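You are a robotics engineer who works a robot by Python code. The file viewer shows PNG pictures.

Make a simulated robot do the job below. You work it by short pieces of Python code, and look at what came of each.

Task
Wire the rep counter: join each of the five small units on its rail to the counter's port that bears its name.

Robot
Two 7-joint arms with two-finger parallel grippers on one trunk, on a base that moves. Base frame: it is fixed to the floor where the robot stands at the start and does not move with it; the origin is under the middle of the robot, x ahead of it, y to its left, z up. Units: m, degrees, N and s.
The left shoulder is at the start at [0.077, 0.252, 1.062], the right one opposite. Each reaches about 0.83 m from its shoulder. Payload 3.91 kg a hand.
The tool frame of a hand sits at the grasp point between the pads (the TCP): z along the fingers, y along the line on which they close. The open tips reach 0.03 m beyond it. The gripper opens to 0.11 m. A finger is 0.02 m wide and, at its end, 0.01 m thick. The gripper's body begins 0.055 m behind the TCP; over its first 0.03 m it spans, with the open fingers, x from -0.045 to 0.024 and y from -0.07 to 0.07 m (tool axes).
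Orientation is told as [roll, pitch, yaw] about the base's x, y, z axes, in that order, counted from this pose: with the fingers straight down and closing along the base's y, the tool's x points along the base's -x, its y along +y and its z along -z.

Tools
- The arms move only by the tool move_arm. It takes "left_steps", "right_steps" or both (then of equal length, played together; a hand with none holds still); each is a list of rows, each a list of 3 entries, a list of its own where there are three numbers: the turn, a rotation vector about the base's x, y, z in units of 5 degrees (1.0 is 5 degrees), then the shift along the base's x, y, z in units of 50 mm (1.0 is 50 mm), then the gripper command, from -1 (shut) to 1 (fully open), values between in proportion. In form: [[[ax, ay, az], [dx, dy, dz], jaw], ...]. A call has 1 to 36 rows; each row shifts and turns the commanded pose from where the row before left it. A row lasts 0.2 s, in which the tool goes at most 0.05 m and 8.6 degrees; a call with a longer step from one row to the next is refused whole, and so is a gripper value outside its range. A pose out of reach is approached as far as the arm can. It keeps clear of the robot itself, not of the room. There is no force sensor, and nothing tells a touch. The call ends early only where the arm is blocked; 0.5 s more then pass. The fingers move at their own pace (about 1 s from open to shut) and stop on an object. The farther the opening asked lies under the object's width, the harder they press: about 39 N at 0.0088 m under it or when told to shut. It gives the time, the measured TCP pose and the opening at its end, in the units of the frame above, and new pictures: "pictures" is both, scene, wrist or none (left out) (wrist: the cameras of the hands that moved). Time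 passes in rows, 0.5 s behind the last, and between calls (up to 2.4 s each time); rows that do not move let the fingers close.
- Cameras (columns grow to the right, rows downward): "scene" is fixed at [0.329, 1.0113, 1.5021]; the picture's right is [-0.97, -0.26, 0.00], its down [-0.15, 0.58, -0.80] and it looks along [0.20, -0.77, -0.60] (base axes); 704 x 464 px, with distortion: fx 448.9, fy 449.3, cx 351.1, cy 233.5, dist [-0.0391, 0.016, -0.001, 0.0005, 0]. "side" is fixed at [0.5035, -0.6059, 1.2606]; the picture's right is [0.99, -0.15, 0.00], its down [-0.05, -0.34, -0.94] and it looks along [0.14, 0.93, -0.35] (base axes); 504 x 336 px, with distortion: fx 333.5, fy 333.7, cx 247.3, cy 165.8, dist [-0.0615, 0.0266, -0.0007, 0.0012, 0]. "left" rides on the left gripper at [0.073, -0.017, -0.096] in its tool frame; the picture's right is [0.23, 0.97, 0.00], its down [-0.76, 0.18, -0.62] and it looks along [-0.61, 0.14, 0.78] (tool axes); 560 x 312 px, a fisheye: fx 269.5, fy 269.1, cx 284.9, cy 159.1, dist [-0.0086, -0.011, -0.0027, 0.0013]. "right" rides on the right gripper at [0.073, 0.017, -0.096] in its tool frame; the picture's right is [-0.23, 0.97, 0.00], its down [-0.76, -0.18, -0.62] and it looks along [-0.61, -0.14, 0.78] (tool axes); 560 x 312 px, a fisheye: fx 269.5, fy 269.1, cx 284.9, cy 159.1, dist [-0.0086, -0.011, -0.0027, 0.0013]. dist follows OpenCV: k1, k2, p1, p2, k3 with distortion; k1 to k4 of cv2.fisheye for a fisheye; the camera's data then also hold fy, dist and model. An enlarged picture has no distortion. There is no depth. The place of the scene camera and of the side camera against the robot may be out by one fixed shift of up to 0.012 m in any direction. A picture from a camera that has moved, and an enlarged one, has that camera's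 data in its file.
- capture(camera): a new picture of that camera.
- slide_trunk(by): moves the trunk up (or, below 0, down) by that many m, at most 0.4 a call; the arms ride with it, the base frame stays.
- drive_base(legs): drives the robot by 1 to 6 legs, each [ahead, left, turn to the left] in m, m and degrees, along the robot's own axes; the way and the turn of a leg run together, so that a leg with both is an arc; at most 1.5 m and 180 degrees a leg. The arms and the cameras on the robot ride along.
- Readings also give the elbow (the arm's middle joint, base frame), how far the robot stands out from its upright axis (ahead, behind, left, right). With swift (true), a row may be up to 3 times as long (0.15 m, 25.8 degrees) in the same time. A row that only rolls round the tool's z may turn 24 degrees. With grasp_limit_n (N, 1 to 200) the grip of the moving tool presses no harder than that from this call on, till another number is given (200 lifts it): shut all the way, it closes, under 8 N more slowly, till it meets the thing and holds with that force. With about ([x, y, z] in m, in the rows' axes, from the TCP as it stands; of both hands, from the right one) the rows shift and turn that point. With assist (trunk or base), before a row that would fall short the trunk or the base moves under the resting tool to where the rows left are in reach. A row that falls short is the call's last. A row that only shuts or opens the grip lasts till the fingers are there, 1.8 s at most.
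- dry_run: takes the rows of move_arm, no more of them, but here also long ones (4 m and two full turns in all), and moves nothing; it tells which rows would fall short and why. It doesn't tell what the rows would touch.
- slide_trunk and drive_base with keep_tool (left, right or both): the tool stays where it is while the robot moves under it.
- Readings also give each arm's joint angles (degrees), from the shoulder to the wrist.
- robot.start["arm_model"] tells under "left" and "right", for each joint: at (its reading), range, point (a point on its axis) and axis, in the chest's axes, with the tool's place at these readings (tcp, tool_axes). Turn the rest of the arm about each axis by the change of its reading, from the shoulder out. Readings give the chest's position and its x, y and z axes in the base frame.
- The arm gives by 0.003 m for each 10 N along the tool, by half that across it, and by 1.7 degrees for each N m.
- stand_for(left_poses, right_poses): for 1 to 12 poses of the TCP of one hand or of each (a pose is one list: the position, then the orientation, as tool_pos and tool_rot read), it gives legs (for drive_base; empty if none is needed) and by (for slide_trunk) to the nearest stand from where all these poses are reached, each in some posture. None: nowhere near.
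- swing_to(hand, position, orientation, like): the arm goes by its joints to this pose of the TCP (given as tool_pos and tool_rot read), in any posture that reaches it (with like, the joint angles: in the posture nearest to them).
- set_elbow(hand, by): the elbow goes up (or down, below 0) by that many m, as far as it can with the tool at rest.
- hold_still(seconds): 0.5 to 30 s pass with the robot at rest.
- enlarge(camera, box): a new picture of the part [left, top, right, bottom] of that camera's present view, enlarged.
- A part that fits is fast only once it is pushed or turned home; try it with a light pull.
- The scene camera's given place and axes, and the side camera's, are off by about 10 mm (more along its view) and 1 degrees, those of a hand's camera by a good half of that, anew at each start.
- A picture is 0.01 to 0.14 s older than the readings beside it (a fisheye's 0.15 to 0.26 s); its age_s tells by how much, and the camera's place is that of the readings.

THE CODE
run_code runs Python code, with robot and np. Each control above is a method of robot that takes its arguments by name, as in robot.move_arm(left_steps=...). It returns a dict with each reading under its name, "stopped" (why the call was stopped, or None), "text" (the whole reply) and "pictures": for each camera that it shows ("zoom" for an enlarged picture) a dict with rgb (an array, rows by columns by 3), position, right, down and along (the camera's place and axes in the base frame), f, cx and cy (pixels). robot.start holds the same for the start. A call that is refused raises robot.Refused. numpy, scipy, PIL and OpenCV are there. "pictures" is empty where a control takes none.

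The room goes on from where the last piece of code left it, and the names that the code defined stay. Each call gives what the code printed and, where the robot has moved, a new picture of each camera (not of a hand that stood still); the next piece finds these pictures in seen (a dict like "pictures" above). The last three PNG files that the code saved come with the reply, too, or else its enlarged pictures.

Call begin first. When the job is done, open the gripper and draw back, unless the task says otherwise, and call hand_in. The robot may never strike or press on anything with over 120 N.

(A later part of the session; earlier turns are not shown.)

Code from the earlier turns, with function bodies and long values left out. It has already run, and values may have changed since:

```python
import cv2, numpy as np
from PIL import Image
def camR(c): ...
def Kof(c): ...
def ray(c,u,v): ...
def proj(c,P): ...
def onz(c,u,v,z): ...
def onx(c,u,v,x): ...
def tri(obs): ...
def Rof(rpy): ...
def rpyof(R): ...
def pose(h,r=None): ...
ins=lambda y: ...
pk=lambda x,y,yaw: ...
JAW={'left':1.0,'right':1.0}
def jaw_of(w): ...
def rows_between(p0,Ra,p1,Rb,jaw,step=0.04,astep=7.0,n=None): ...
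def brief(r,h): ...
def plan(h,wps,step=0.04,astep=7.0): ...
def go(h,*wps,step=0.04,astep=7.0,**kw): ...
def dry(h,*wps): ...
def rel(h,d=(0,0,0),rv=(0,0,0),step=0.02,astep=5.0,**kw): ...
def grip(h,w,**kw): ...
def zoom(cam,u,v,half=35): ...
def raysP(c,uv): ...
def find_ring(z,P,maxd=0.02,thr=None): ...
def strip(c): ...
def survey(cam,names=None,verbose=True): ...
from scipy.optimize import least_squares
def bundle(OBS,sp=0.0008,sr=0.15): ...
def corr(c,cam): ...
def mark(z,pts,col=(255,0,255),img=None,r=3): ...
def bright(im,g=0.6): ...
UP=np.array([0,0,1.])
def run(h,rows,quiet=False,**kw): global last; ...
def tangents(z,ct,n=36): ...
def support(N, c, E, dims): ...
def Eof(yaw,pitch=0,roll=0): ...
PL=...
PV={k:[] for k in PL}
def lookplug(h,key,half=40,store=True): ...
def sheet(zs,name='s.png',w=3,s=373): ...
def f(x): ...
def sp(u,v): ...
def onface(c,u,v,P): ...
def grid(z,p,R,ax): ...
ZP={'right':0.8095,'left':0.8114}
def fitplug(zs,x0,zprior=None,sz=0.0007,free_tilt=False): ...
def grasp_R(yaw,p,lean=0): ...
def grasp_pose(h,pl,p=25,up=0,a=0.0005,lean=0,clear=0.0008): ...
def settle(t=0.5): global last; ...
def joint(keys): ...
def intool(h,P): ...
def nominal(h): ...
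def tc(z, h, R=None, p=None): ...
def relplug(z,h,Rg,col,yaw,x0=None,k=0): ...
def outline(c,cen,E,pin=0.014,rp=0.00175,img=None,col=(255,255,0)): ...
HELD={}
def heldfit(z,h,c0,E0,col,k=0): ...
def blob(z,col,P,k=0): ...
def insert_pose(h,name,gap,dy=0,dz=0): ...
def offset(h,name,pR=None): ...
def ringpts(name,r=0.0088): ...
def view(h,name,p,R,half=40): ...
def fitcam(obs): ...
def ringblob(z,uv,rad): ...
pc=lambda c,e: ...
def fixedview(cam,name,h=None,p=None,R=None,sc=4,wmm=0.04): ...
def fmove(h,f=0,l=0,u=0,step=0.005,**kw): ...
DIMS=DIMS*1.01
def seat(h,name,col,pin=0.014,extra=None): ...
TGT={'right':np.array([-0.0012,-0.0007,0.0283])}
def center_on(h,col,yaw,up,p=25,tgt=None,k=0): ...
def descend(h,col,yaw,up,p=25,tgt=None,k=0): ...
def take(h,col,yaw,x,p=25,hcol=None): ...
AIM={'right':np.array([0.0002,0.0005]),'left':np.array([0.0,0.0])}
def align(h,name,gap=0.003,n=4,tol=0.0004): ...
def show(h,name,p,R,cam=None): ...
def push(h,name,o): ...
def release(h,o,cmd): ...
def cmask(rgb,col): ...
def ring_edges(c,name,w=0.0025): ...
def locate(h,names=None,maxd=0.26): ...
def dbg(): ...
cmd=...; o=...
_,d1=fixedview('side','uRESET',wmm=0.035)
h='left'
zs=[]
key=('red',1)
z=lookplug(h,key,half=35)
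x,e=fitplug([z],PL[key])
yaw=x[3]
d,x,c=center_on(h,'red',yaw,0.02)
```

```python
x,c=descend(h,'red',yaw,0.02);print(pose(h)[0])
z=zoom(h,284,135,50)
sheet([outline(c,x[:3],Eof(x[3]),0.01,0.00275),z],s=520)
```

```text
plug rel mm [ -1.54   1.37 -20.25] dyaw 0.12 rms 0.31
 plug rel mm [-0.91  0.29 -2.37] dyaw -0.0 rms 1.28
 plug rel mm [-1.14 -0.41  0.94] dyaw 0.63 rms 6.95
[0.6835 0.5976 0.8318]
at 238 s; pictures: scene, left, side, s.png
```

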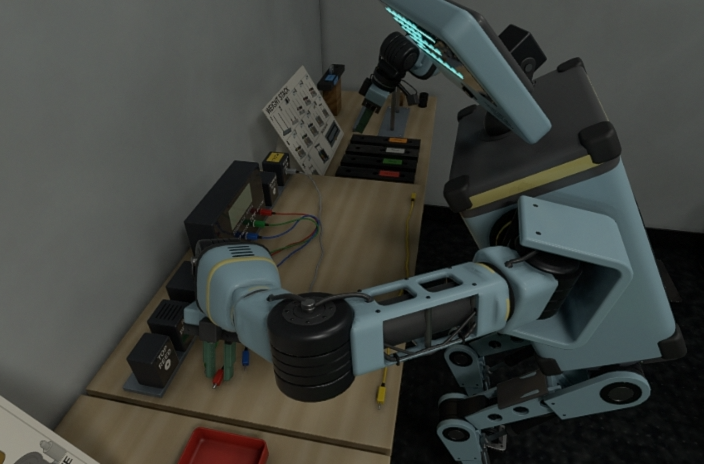

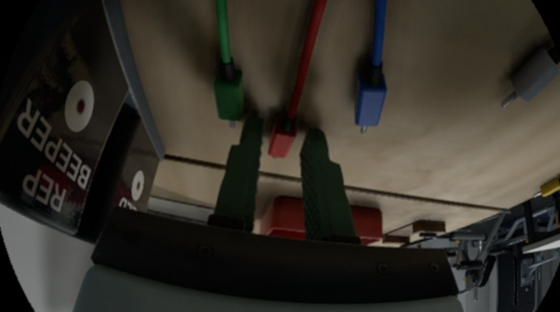

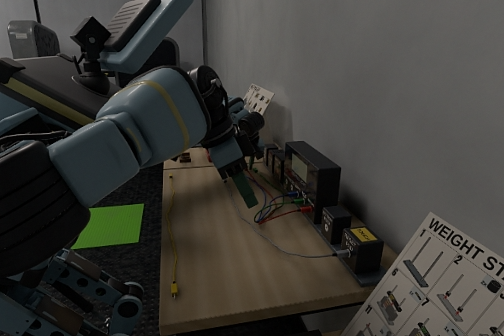

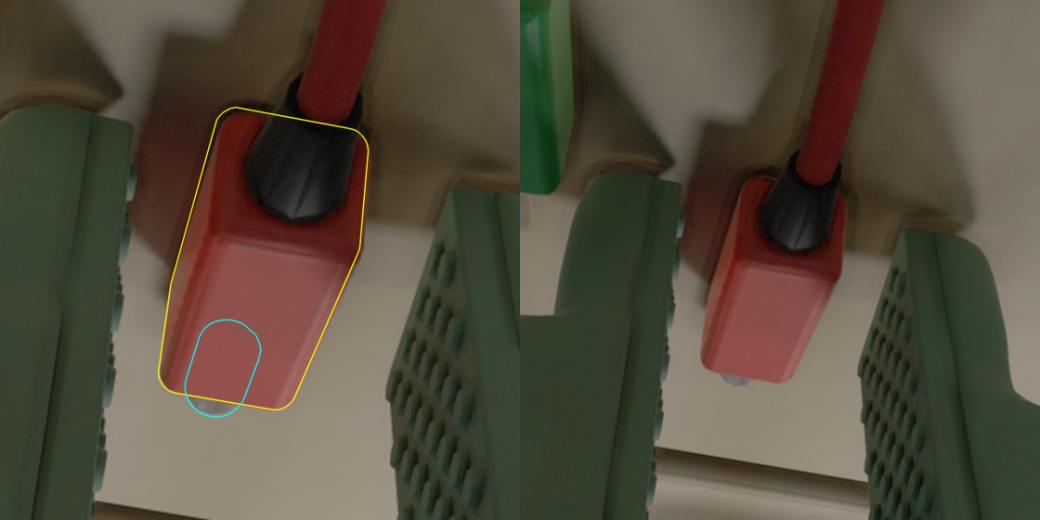

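```python
def fitplug(zs,x0,zprior=None,sz=0.0007,free_tilt=False):
    T=[tangents(z,z['ct'],72) for z in zs]
    def f(x):
        E=Eof(x[3]*1000,x[4]*1000,x[5]*1000);res=[]
        for i,t in enumerate(T):
            off=x[6+3*i:9+3*i]
            res+=[(support(N,x[:3]+off,E,DIMS)-d)/0.00015 for N,d in t]+list(off/0.0005)
        if zprior is not None: res.append((x[2]-zprior)/sz)
        res+=list(x[4:6]*1000/(5 if free_tilt else 0.05))
        return np.array(res)
    s=least_squares(f,np.r_[x0[:3],x0[3]/1000,0,0,np.zeros(3*len(zs))],loss='soft_l1',x_scale=0.001)
    s=least_squares(f,s.x,loss='cauchy',x_scale=0.001)
    return np.r_[s.x[:3],s.x[3:6]*1000],np.std(s.fun)
d,x,c=center_on(h,'red',yaw,0.0)
i0=outline(c,x[:3],Eof(x[3]),0.010,0.00275)
TGT['left'][1]=0.0003
z,c2,E2,i1,i2=take(h,'red',yaw,x)
sheet([c,i0,i1,i2],w=4,s=380)
```

```text
plug rel mm [ 0.78  0.04 -0.08] dyaw -0.1 rms 8.31
left t 238.8 pos [0.6835, 0.5976, 0.8319] rot [-0.1, -25.0, 93.8] w 0.0108 q [129.6, 44.0, -110.5, 90.3, 78.9, -93.6, 139.9] elb [0.4561, 0.703, 1.0811] stop None
left t 240.6 pos [0.682, 0.5961, 0.8723] rot [-0.1, -25.1, 93.9] w 0.0108 q [133.3, 44.3, -109.6, 90.9, 81.3, -97.0, 138.7] elb [0.451, 0.7048, 1.1053] stop None
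held shift mm [-0.3264  0.2756  0.0907] pitch -0.78 n 51 rms 0.061
[-0.0022  0.0003  0.0275]
at 241 s; pictures: scene, left, side, s.png
```

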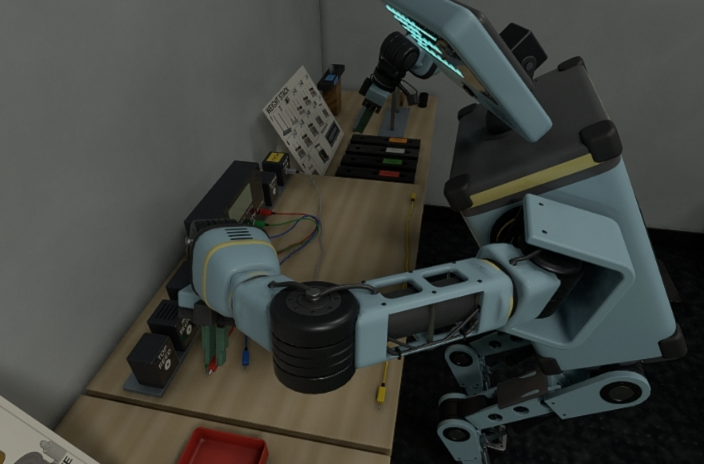

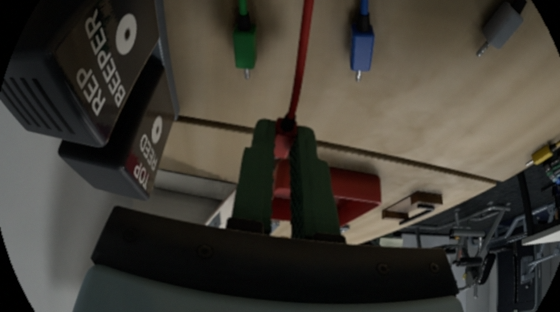

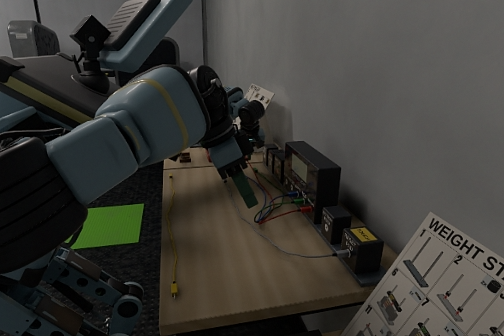

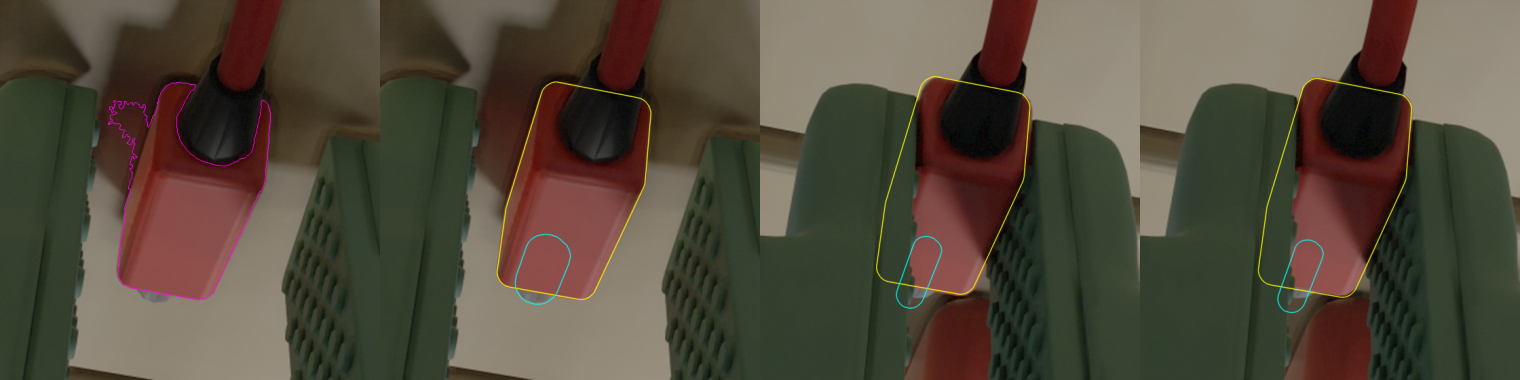

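```python
HELD[h].update(c=c2,E=E2);TGT['left'][1]=0.0005
go(h,[0.675,0.57,0.90,0,-25,70],[0.68,0.51,0.91,0,-25,25],insert_pose(h,'uBATT',0.03,dz=0.035),insert_pose(h,'uBATT',0.010),step=0.02,astep=6);settle()
def view(h,name,p,R,half=40):
    z=zoom(h,284,135 if h=='right' else 148,half);c=tc(z,h,R,p);H=HELD[h]
    im=outline(c,p+R@H['c'],R@H['E'],H['pin'],0.00175 if H['pin']>0.012 else 0.00275)
    for r in(0.009,0.002): cv2.polylines(im,[(proj(c,ringpts(name,r))*16).astype(np.int32)],True,(255,0,255),1,cv2.LINE_AA,4)
    return im,z
def show(h,name,p,R,cams=('side','scene')):
    im,z=view(h,name,p,R);ims=[im]
    for cam in cams: ims+=list(fixedview(cam,name,h,p,R,wmm=0.03))
    sheet(ims,w=3,s=440);return z
o,p,R=offset(h,'uBATT');z=show(h,'uBATT',p,R)
```

```text
left t 245.5 pos [0.7264, 0.4623, 0.8705] rot [0.3, -24.5, 3.6] w 0.0108 q [133.2, 41.9, -107.8, 101.3, 72.8, -67.9, 67.9] elb [0.4615, 0.6919, 1.1043] stop None
 rings {'pRESET': 72, 'pBOTTOM': 72, 'uBATT': 20, 'uBEEP': 72} corr mm [-0.5  0.4 -0.3] dr 0.08 mad 0.02
 tip-socket mm (fwd,left,up) [-8.07  1.39 -0.03] axis yaw,pitch [0.21 0.29]
at 246 s; pictures: scene, left, side, s.png
```

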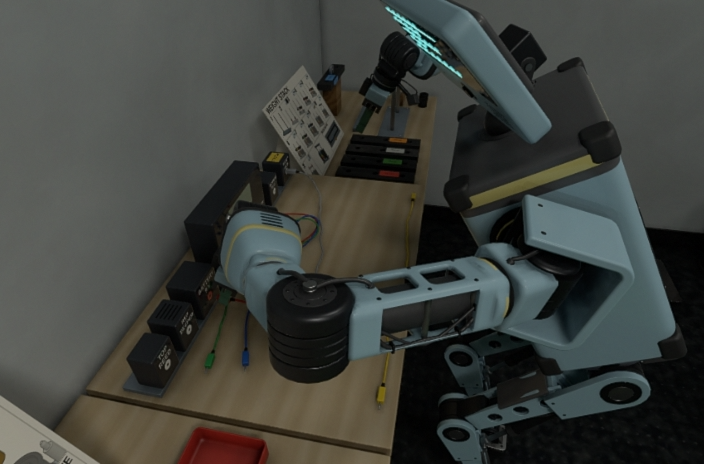

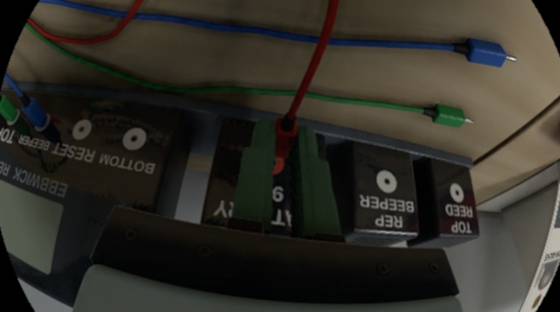

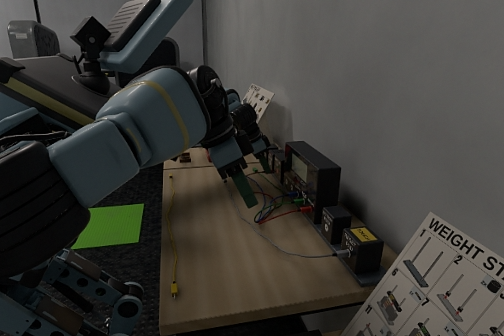

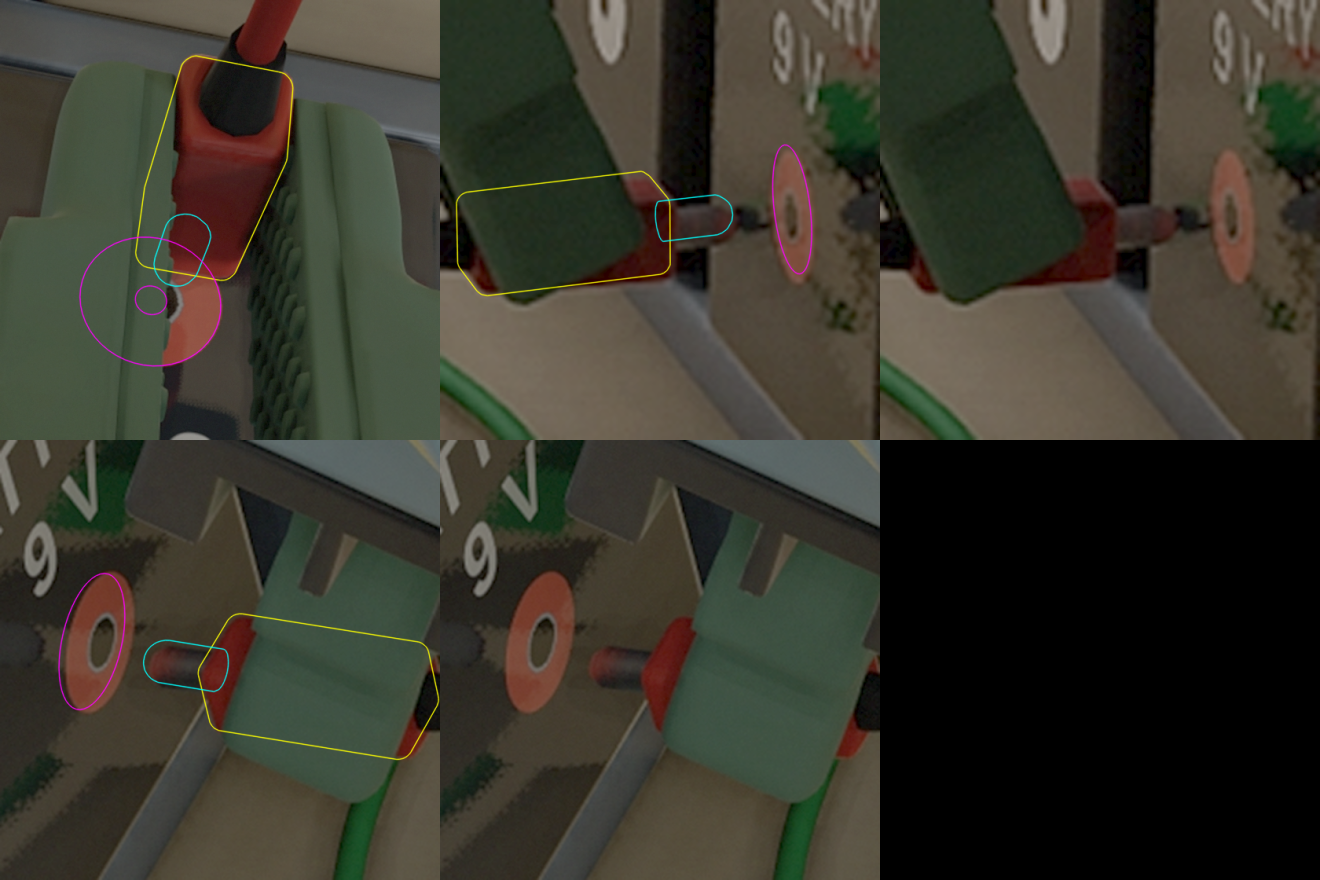

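```python
AIM['left']=np.array([0.0,0.0003])
def push(h,name,o):
    full=HELD[h]['pin']-0.0012;cmd=o[0]
    d=0.0035-o[0];fmove(h,d,step=0.002);cmd+=d
    o,p,R=offset(h,name)
    if o[0]<0.0010: print('NOT ENTERED');return o,p,R,cmd
    prev=o[0]
    for i in range(7):
        d=0.004 if cmd<full-0.002 else 0.0025
        fmove(h,d,step=0.002);cmd+=d
        o,p,R=offset(h,name);print('  cmd',round(cmd*1000,1))
        if o[0]>full-0.0008 and cmd-o[0]>0.0042 and o[0]-prev<0.001: break
        if cmd-o[0]>0.0075: print('LAG');break
        prev=o[0]
    return o,p,R,cmd
o,p,R=align(h,'uBATT',n=5,tol=0.0005)
if np.abs(o[1:]-AIM[h]).max()<0.0007: o,p,R,cmd=push(h,'uBATT',o)
z=show(h,'uBATT',p,R)
```

```text
rings {'pBEEP': 15, 'pRESET': 72, 'pBOTTOM': 72, 'uBATT': 20, 'uBEEP': 72} corr mm [-0.5  0.4 -0.3] dr 0.08 mad 0.02
 tip-socket mm (fwd,left,up) [-8.07  1.39 -0.03] axis yaw,pitch [0.21 0.29]
 rings {'pBEEP': 17, 'pRESET': 72, 'pBOTTOM': 72, 'uBATT': 22, 'uBEEP': 72, 'uTOP': 72} corr mm [-0.  -0.1  0.1] dr 0.08 mad 0.03
 tip-socket mm (fwd,left,up) [-4.39  0.61 -0.36] axis yaw,pitch [0.27 0.23]
 rings {'pRESET': 72, 'pBOTTOM': 72, 'uBATT': 23, 'uBEEP': 72, 'uTOP': 72} corr mm [0.1 0.3 0.2] dr 0.07 mad 0.02
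 tip-socket mm (fwd,left,up) [-3.1  -0.11  0.64] axis yaw,pitch [0.31 0.25]
 rings {'pBEEP': 30, 'pRESET': 72, 'pBOTTOM': 72, 'uBATT': 22, 'uBEEP': 72, 'uTOP': 72} corr mm [-0.3 -0.6  0.6] dr 0.08 mad 0.03
 tip-socket mm (fwd,left,up) [ 1.34 -0.06  1.04] axis yaw,pitch [0.21 0.12]
 rings {'pRESET': 72, 'pBOTTOM': 72, 'uBATT': 20, 'uBEEP': 72, 'uTOP': 72} corr mm [-0.8  0.3 -1.5] dr 0.08 mad 0.03
 tip-socket mm (fwd,left,up) [ 3.95 -0.08  1.01] axis yaw,pitch [ 0.38 -0.03]
  cmd 7.5
 rings {'pRESET': 72, 'pBOTTOM': 72, 'uBATT': 18, 'uBEEP': 72, 'uTOP': 72} corr mm [-0.8 -0.1 -0.2] dr 0.08 mad 0.02
 tip-socket mm (fwd,left,up) [ 4.86 -0.05  0.99] axis yaw,pitch [ 0.35 -0.26]
  cmd 10.0
 rings {'pRESET': 72, 'pBOTTOM': 72, 'uBEEP': 72, 'uTOP': 72} corr mm [ 0.  -0.3  1.5] dr 0.08 mad 0.03
 tip-socket mm (fwd,left,up) [ 8.55 -0.02  0.93] axis yaw,pitch [ 0.25 -0.23]
  cmd 12.5
 rings {'pRESET': 72, 'pBOTTOM': 72, 'uBEEP': 72, 'uTOP': 72} corr mm [-0.4 -0.6  0. ] dr 0.08 mad 0.03
 tip-socket mm (fwd,left,up) [ 9.04 -0.05  0.87] axis yaw,pitch [ 0.24 -0.77]
  cmd 15.0
at 254 s; pictures: scene, left, side, s.png
```

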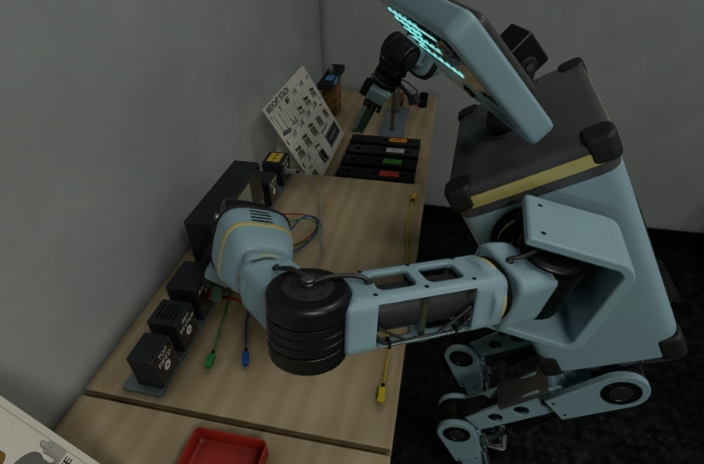

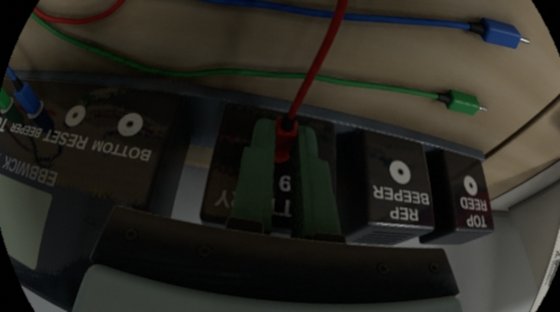

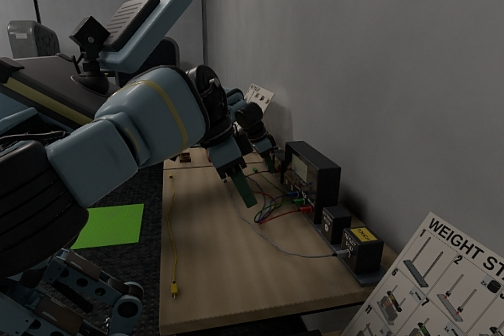

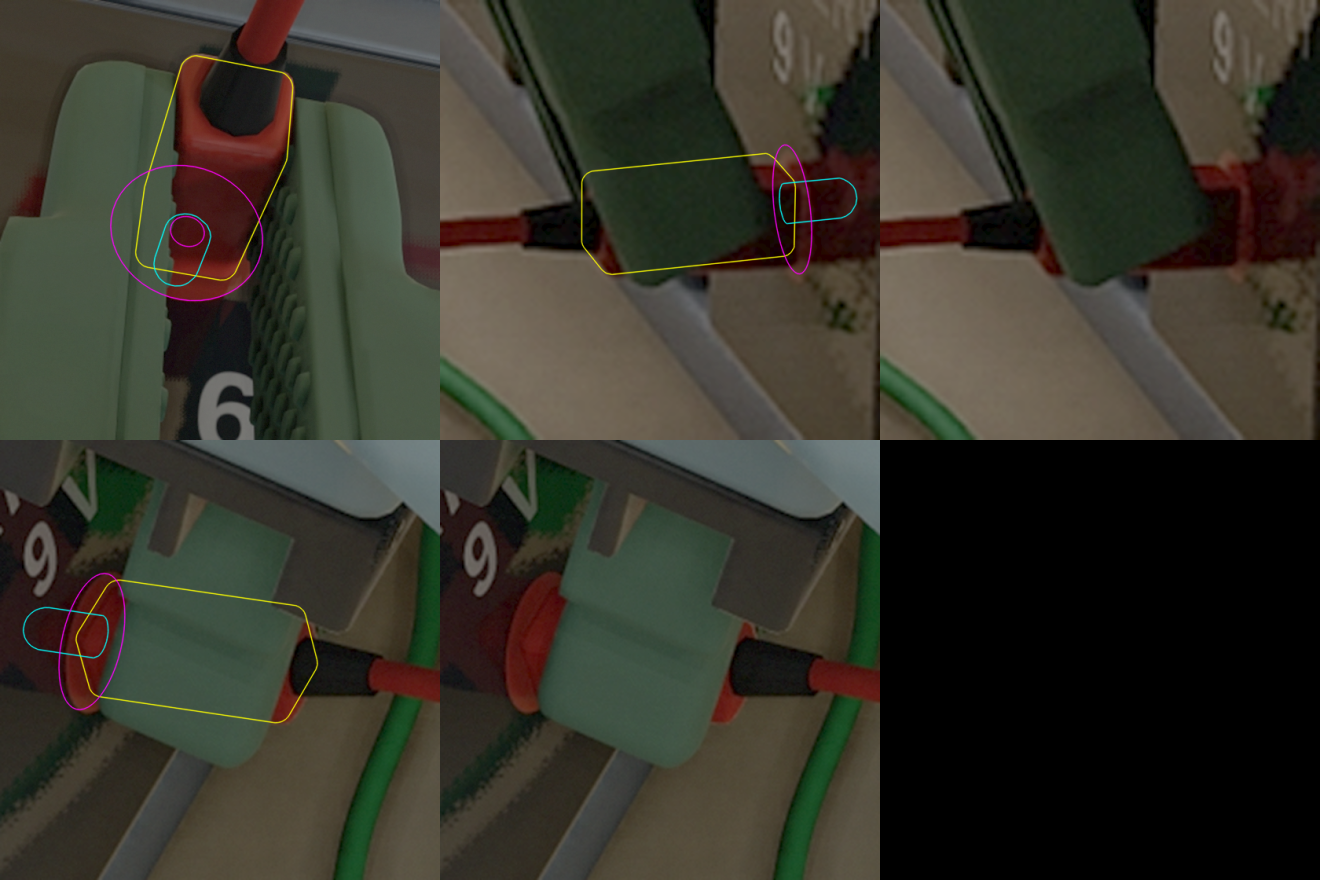

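```python
AIM['left']=np.array([0.0,0.0006]);ZP['left']=0.8085
release(h,o,cmd)
_,d1=fixedview('side','uBATT',wmm=0.035);_,d2=fixedview('scene','uBATT',wmm=0.035)
key=('blue',1);PL[key]=[0.653,0.561,0.8085,110]
go(h,[0.70,0.47,0.96,0,-25,3.6],[0.66,0.53,0.96,0,-25,55],grasp_pose(h,PL[key],up=0.07));settle()
z=lookplug(h,key,half=40);x,e=fitplug([z],PL[key],ZP[h]);print(x,e)
sheet([d1,d2,z],s=400)
```

```text
left t 256.1 pos [0.7453, 0.4637, 0.8721] rot [0.0, -24.0, 3.6] w 0.0278 q [132.0, 40.1, -106.6, 96.1, 74.5, -67.3, 64.1] elb [0.4664, 0.6854, 1.0996] stop None
left t 257.7 pos [0.7367, 0.4624, 0.9218] rot [0.0, -24.0, 3.6] w 0.0278 q [137.1, 41.2, -104.8, 98.2, 78.9, -71.8, 63.0] elb [0.4585, 0.6919, 1.1224] stop None
left t 262.2 pos [0.6542, 0.5514, 0.9003] rot [0.2, -25.4, 110.0] w 0.0278 q [134.7, 40.2, -107.7, 92.0, 90.9, -104.3, 159.2] elb [0.4636, 0.6851, 1.1184] stop None
[  0.6542   0.5616   0.8087 113.6326  -0.0005  -0.001 ] 0.31951409182448537
at 263 s; pictures: scene, left, side, s.png
```

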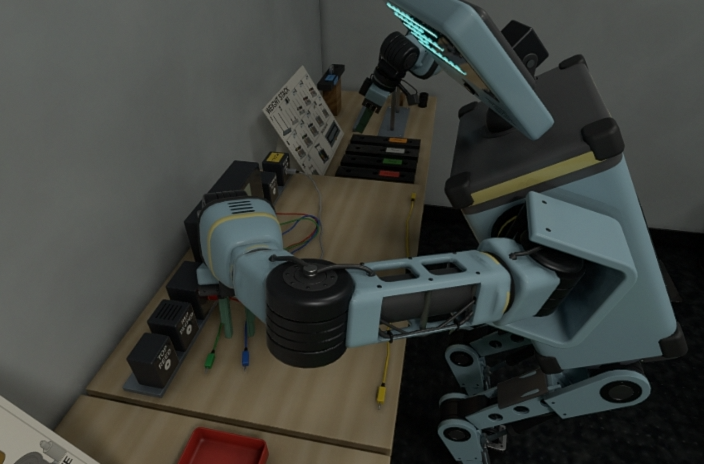

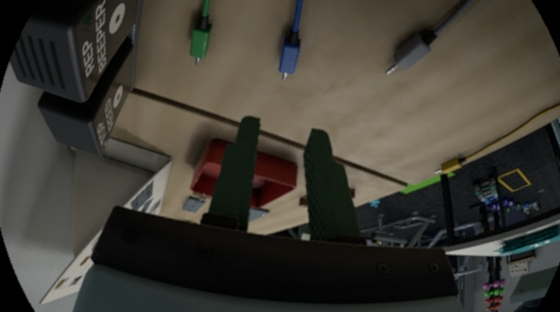

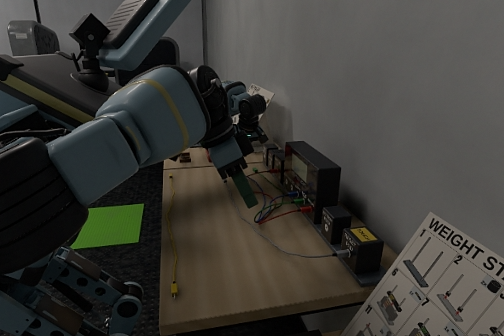

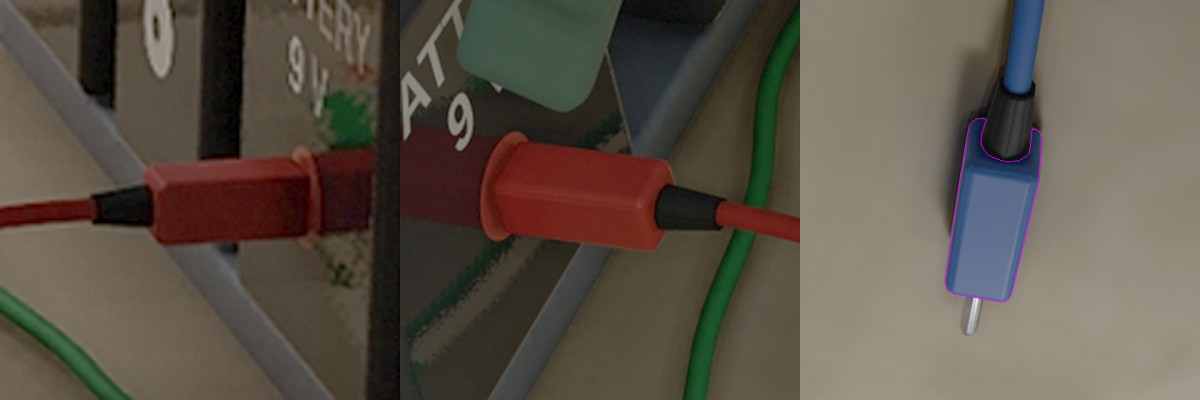

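```python
PL[key]=[*x[:2],0.8085,x[3]];yaw=x[3]
go(h,grasp_pose(h,PL[key],up=0.02),step=0.015);settle()
x,c=descend(h,'blue',yaw,0.02);print(pose(h)[0])
i0=outline(c,x[:3],Eof(x[3]))
z,c2,E2,i1,i2=take(h,'blue',yaw,x)
sheet([c,i0,i1,i2],w=4,s=380)
```

```text
left t 264.0 pos [0.6598, 0.5513, 0.8542] rot [0.4, -24.9, 113.5] w 0.0278 q [129.5, 39.1, -108.1, 88.9, 88.8, -100.5, 161.8] elb [0.4721, 0.6811, 1.093] stop None
 plug rel mm [ -0.89   1.58 -21.28] dyaw -0.12 rms 0.36
 plug rel mm [ 0.99  1.2  -2.82] dyaw -0.21 rms 0.46
 plug rel mm [-0.24 -0.23 -0.55] dyaw -0.27 rms 0.37
[0.6578 0.5496 0.833 ]
left t 268.2 pos [0.6575, 0.5495, 0.833] rot [-0.2, -24.7, 113.6] w 0.0107 q [127.2, 39.1, -108.4, 89.3, 86.9, -98.6, 162.9] elb [0.4722, 0.6809, 1.0824] stop None
left t 269.9 pos [0.658, 0.5492, 0.8725] rot [-0.2, -24.7, 113.6] w 0.0107 q [131.1, 39.7, -107.6, 90.3, 89.6, -101.9, 162.3] elb [0.4675, 0.685, 1.1022] stop None
held shift mm [-0.4024  0.0986  0.5628] pitch -0.32 n 55 rms 0.086
[-0.0011  0.0003  0.028 ]
at 270 s; pictures: scene, left, side, s.png
```

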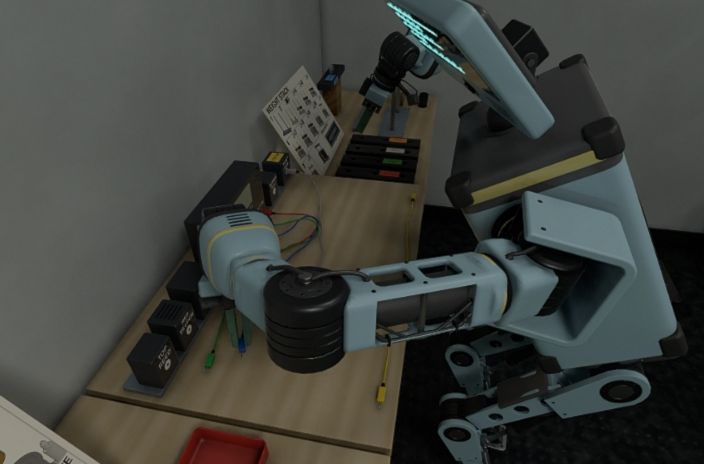

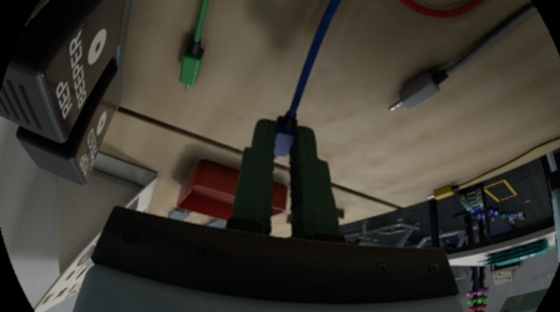

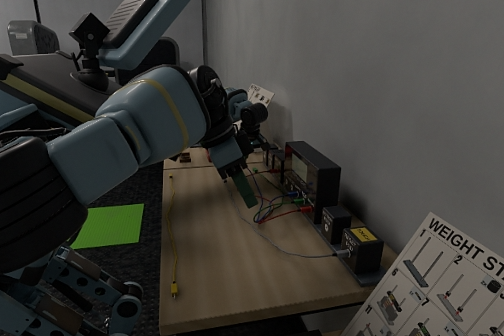

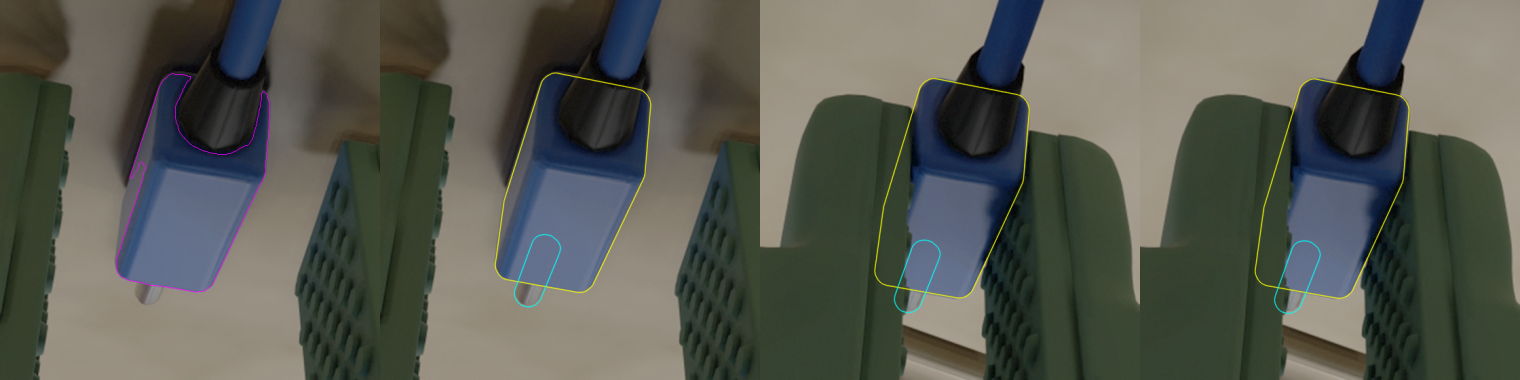

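```python
go(h,[0.655,0.555,0.89,0,-25,80],[0.675,0.555,0.895,0,-25,30],insert_pose(h,'uBEEP',0.03,dz=0.02),insert_pose(h,'uBEEP',0.010),step=0.02,astep=6);settle()
o,p,R=align(h,'uBEEP',n=5,tol=0.0004);z=show(h,'uBEEP',p,R)
```

```text
left t 275.2 pos [0.7167, 0.5523, 0.8719] rot [-0.1, -25.2, 3.8] w 0.0107 q [134.0, 54.5, -109.6, 103.5, 73.2, -64.1, 57.7] elb [0.4083, 0.7474, 1.0997] stop None
 rings {'pBOTTOM': 72, 'uBATT': 36, 'uBEEP': 27, 'uTOP': 72} corr mm [ 0.4 -0.8 -0.2] dr 0.05 mad 0.03
 tip-socket mm (fwd,left,up) [-8.15  0.37  0.24] axis yaw,pitch [0.21 0.03]
 rings {'pBOTTOM': 72, 'uBATT': 42, 'uBEEP': 22, 'uTOP': 72} corr mm [-0.7  0.8  0. ] dr 0.05 mad 0.03
 tip-socket mm (fwd,left,up) [-2.8  -0.11  0.22] axis yaw,pitch [0.22 0.02]
at 277 s; pictures: scene, left, side, s.png
```

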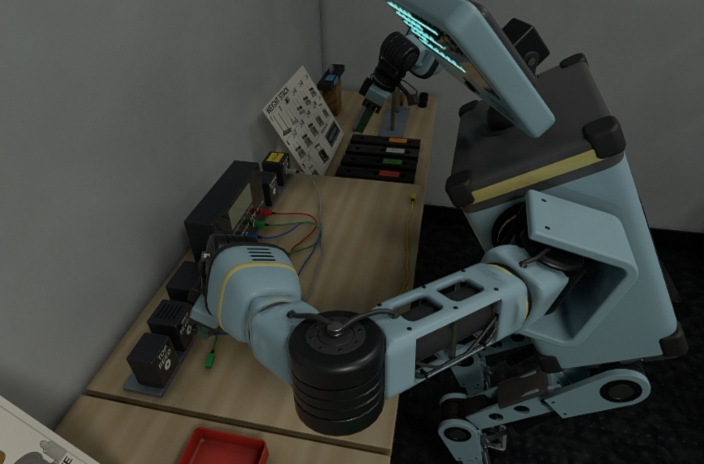

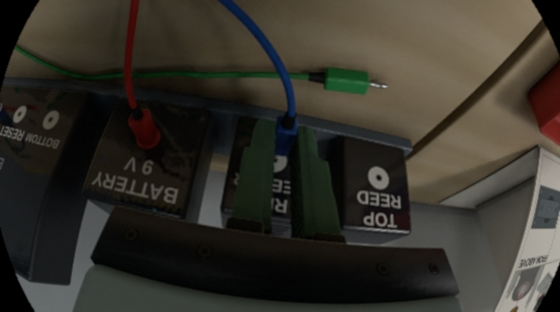

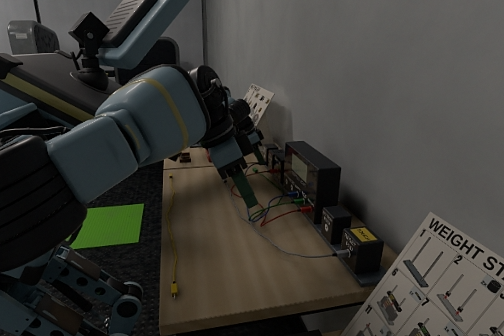

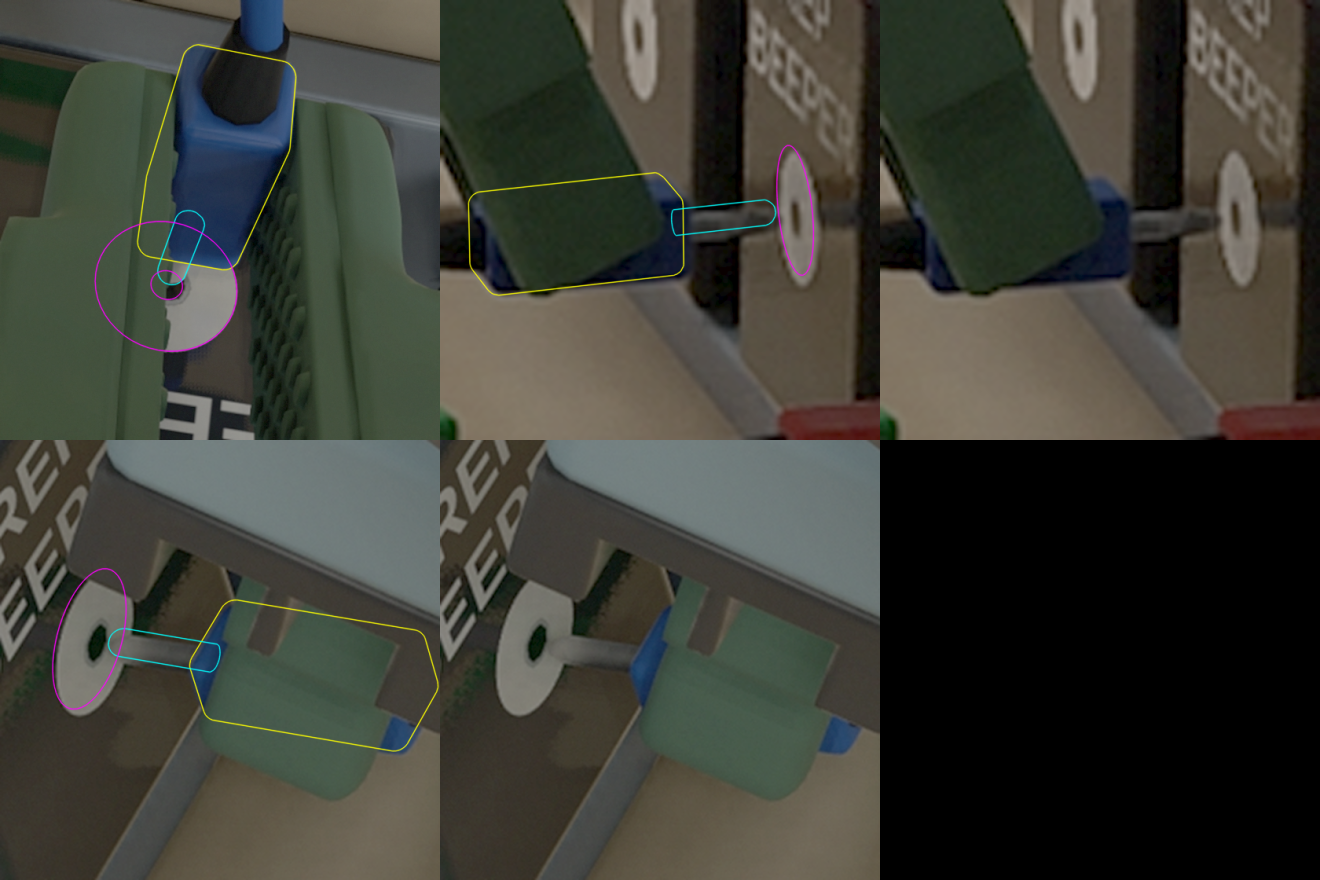

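```python
o,p,R,cmd=push(h,'uBEEP',o)
z=show(h,'uBEEP',p,R,cams=('side',))
```

```text
rings {'pBOTTOM': 72, 'uBATT': 48, 'uBEEP': 21, 'uTOP': 72} corr mm [-0.4 -1.9  0.3] dr 0.05 mad 0.02
 tip-socket mm (fwd,left,up) [ 3.25 -0.07  0.32] axis yaw,pitch [ 0.09 -0.07]
 rings {'pBOTTOM': 72, 'uBATT': 46, 'uBEEP': 18, 'uTOP': 72} corr mm [ 0.4 -0.4 -0.7] dr 0.05 mad 0.03
 tip-socket mm (fwd,left,up) [ 6.69 -0.05  0.35] axis yaw,pitch [ 0.06 -0.19]
  cmd 7.5
 rings {'pBOTTOM': 72, 'uBATT': 42, 'uBEEP': 18, 'uTOP': 72} corr mm [ 0.3 -1.1 -0.7] dr 0.05 mad 0.03
 tip-socket mm (fwd,left,up) [ 8.43 -0.08  0.32] axis yaw,pitch [ 0.25 -0.47]
  cmd 11.5
 rings {'pBOTTOM': 72, 'uBATT': 46, 'uBEEP': 16, 'uTOP': 72} corr mm [ 0.6 -0.1 -0.2] dr 0.05 mad 0.02
 tip-socket mm (fwd,left,up) [ 9.17 -0.04  0.37] axis yaw,pitch [ 0.29 -0.36]
  cmd 14.0
 rings {'pBOTTOM': 72, 'uBATT': 40, 'uBEEP': 14, 'uTOP': 72} corr mm [ 0.1 -0.   0.5] dr 0.05 mad 0.02
 tip-socket mm (fwd,left,up) [12.36 -0.02  0.31] axis yaw,pitch [ 0.32 -0.43]
  cmd 16.5
 rings {'pBOTTOM': 72, 'uBATT': 46, 'uTOP': 72} corr mm [ 0.7 -0.1  0.3] dr 0.04 mad 0.02
 tip-socket mm (fwd,left,up) [13.28  0.02  0.35] axis yaw,pitch [ 0.15 -0.45]
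  cmd 19.0
at 284 s; pictures: scene, left, side, s.png
```

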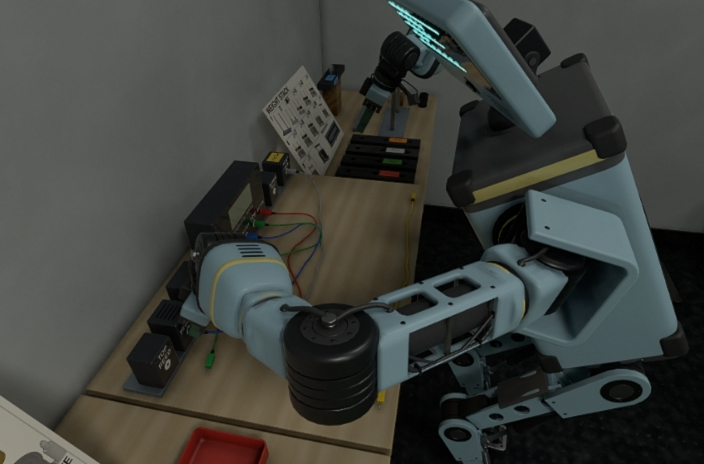

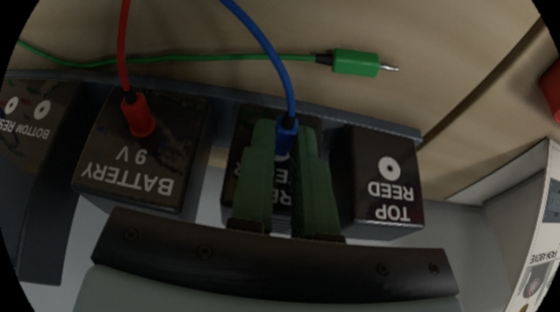

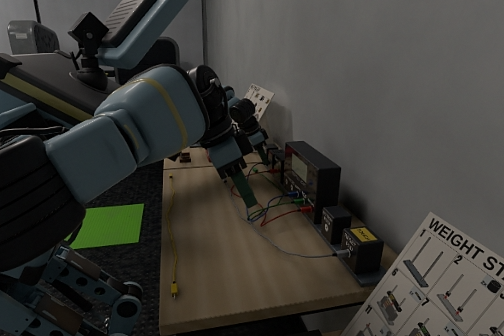

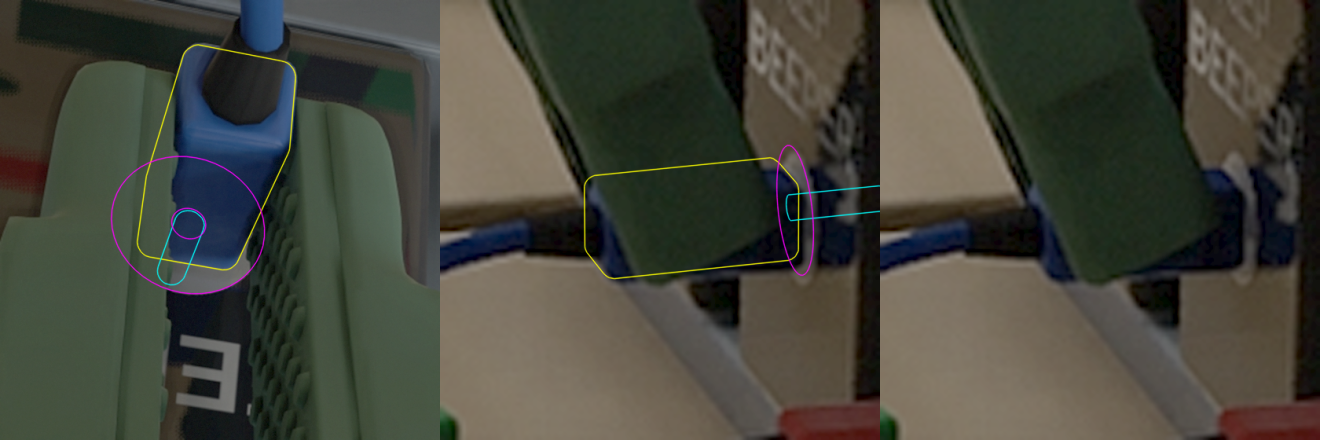

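```python
fmove(h,0.0012,step=0.002);cmd+=0.0012;o,p,R=offset(h,'uBEEP')
release(h,o,cmd)
_,d1=fixedview('side','uBEEP',wmm=0.035);_,d2=fixedview('scene','uBEEP',wmm=0.035)
key=('green',1);PL[key]=[0.7135,0.585,0.8085,99];JAW[h]=jaw_of(0.024)
go(h,[0.70,0.56,0.96,0,-20,3.6],[0.69,0.58,0.96,0,-10,55],grasp_pose(h,PL[key],p=0,lean=-8,up=0.07));settle()
z=lookplug(h,key,half=40);x,e=fitplug([z],PL[key],ZP[h]);print(x,e)
sheet([d1,d2,z],s=400)
```

```text
rings {'pBOTTOM': 72, 'uBATT': 45, 'uBEEP': 14, 'uTOP': 72} corr mm [ 0.6 -0.   0.2] dr 0.04 mad 0.03
 tip-socket mm (fwd,left,up) [13.28  0.03  0.34] axis yaw,pitch [ 0.12 -0.54]
left t 287.1 pos [0.7403, 0.5528, 0.873] rot [0.4, -25.3, 3.4] w 0.0277 q [132.6, 51.5, -109.2, 97.7, 74.2, -62.9, 55.1] elb [0.4206, 0.7356, 1.1021] stop None
left t 288.8 pos [0.7305, 0.5534, 0.9224] rot [0.2, -25.3, 3.6] w 0.0277 q [138.3, 53.3, -105.9, 100.2, 78.6, -69.6, 53.2] elb [0.4133, 0.7431, 1.1148] stop None
left t 293.2 pos [0.7098, 0.5835, 0.9034] rot [-8.0, 0.2, 99.4] w 0.0236 q [137.2, 51.9, -106.7, 90.0, 93.5, -79.6, 136.4] elb [0.4187, 0.7346, 1.1122] stop None
[  0.7151   0.5847   0.8093 104.6901  -0.0011   0.003 ] 0.8843258447113262
at 294 s; pictures: scene, left, side, s.png
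```

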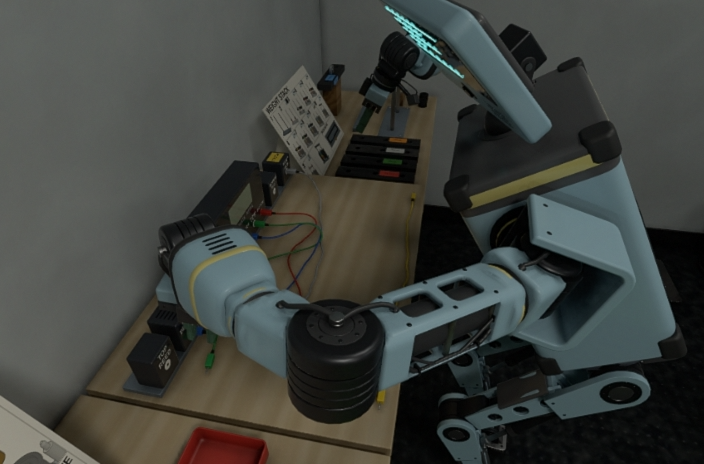

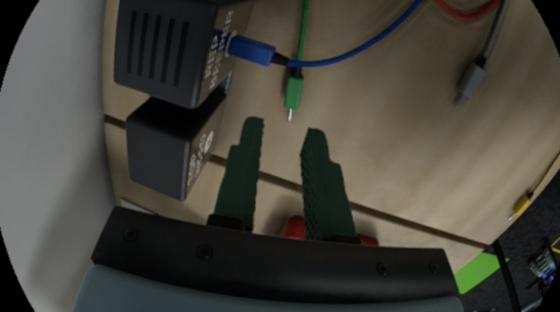

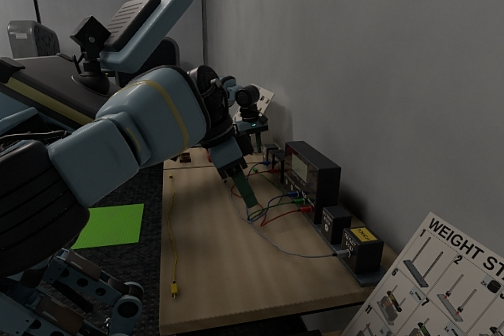

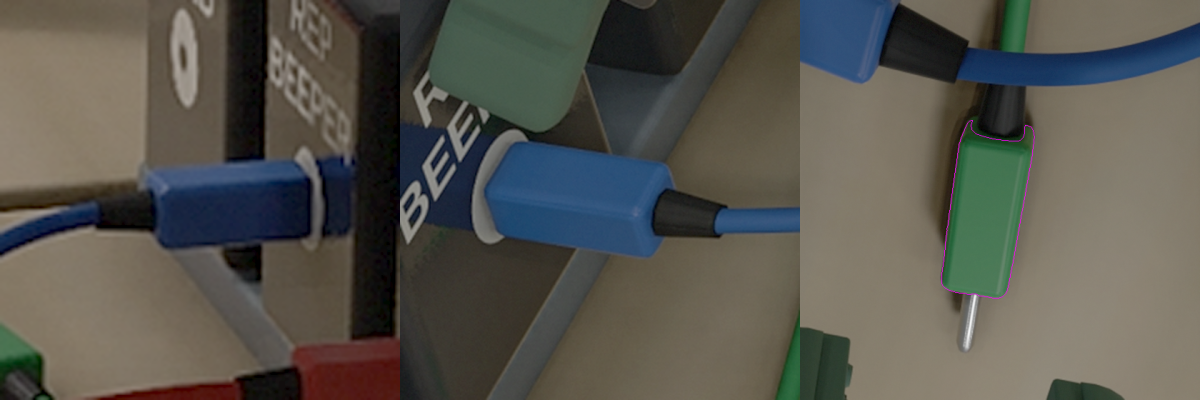

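```python
_cm3=cmask
def cmask(rgb,col):
    if col!='green3': return _cm3(rgb,col)
    im=cv2.GaussianBlur(rgb,(0,0),1.0).astype(np.float32)+2;r,g,b=im[...,0],im[...,1],im[...,2]
    return cv2.morphologyEx(((g>1.38*r)&(g>1.3*b)&(g>22)).astype(np.uint8),cv2.MORPH_OPEN,np.ones((3,3),np.uint8))
PL[key]=[*x[:2],0.8085,x[3]];yaw=x[3]
g=grasp_pose(h,PL[key],p=0,lean=-8,up=0.0,a=0.0);Rg2=Rof(g[3:]);want=np.array(PL[key][:3])-g[:3]
for yy in(-0.06,0.06):
    for xx in (-0.024,0.024): print(np.array(g[:3])+Rg2@np.array([xx,yy,-0.055]))
go(h,grasp_pose(h,PL[key],p=0,lean=-8,up=0.05,a=0),grasp_pose(h,PL[key],p=0,lean=-8,up=0.015,a=0),step=0.015);settle()
z=zoom(h,284,122,35)
x,e,c=relplug(z,h,Rg2,'green3',yaw,x0=want-UP*0.015);print(x[:4]-[*want,yaw],e)
sheet([c],s=400)
```

```text
[0.7553 0.6201 0.8958]
[0.7675 0.5737 0.8958]
[0.6404 0.59   0.8791]
[0.6526 0.5436 0.8791]
left t 295.0 pos [0.7111, 0.5838, 0.849] rot [-7.9, 0.2, 104.5] w 0.0236 q [133.9, 50.8, -111.3, 89.5, 91.3, -72.9, 142.4] elb [0.4248, 0.7337, 1.0991] stop None
[-0.001   0.0016 -0.0187 -0.0324] 1.3361210537697303
at 295 s; pictures: scene, left, side, s.png
```

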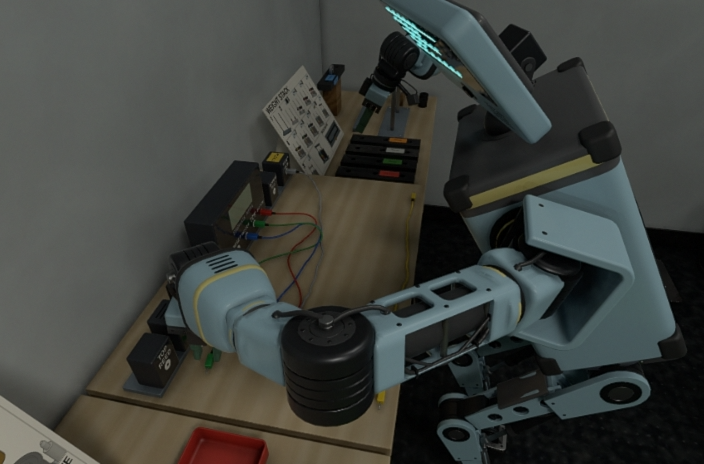

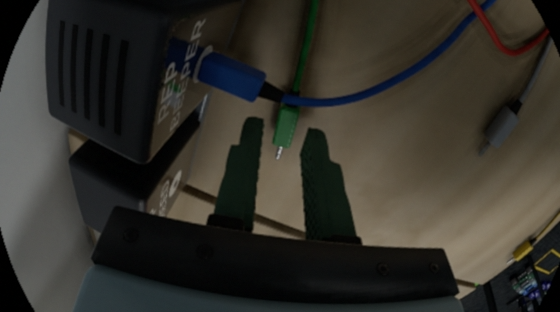

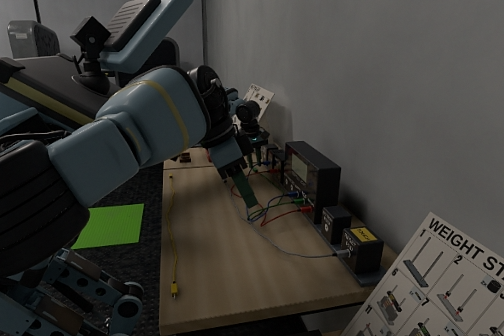

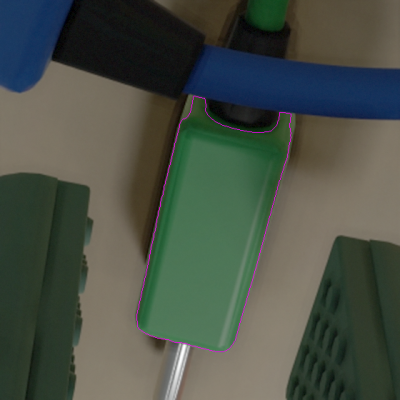

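```python
rel(h,(-0.0005,0,-0.0145),step=0.005);settle()
za=zoom(h,284,140,45)
grip(h,0.0);settle()
rel(h,(-0.006,0.004,0.012),step=0.005)
go(h,[0.672,0.615,0.85,0,0,105],step=0.012);settle()
zb=zoom(h,284,140,45)
sheet([za,zb],s=450)
```

```text
left t 296.3 pos [0.7116, 0.5846, 0.834] rot [-7.9, 0.3, 104.3] w 0.0236 q [132.3, 50.7, -111.4, 89.4, 90.3, -71.5, 142.6] elb [0.4273, 0.7335, 1.0922] stop None
left t 297.5 pos [0.7113, 0.5843, 0.8337] rot [-7.9, 0.3, 104.3] w 0.0106 q [132.2, 50.7, -111.4, 89.4, 90.3, -71.5, 142.7] elb [0.4284, 0.733, 1.0916] stop None
left t 298.9 pos [0.7045, 0.5879, 0.847] rot [-7.9, 0.3, 104.3] w 0.0106 q [133.5, 52.3, -110.9, 91.3, 90.4, -72.9, 142.8] elb [0.4193, 0.7398, 1.0931] stop None
left t 300.1 pos [0.6713, 0.6161, 0.8506] rot [0.0, 0.0, 105.4] w 0.0106 q [133.7, 56.4, -110.1, 91.1, 96.2, -79.5, 138.2] elb [0.4007, 0.7541, 1.0954] stop None
at 301 s; pictures: scene, left, side, s.png
```

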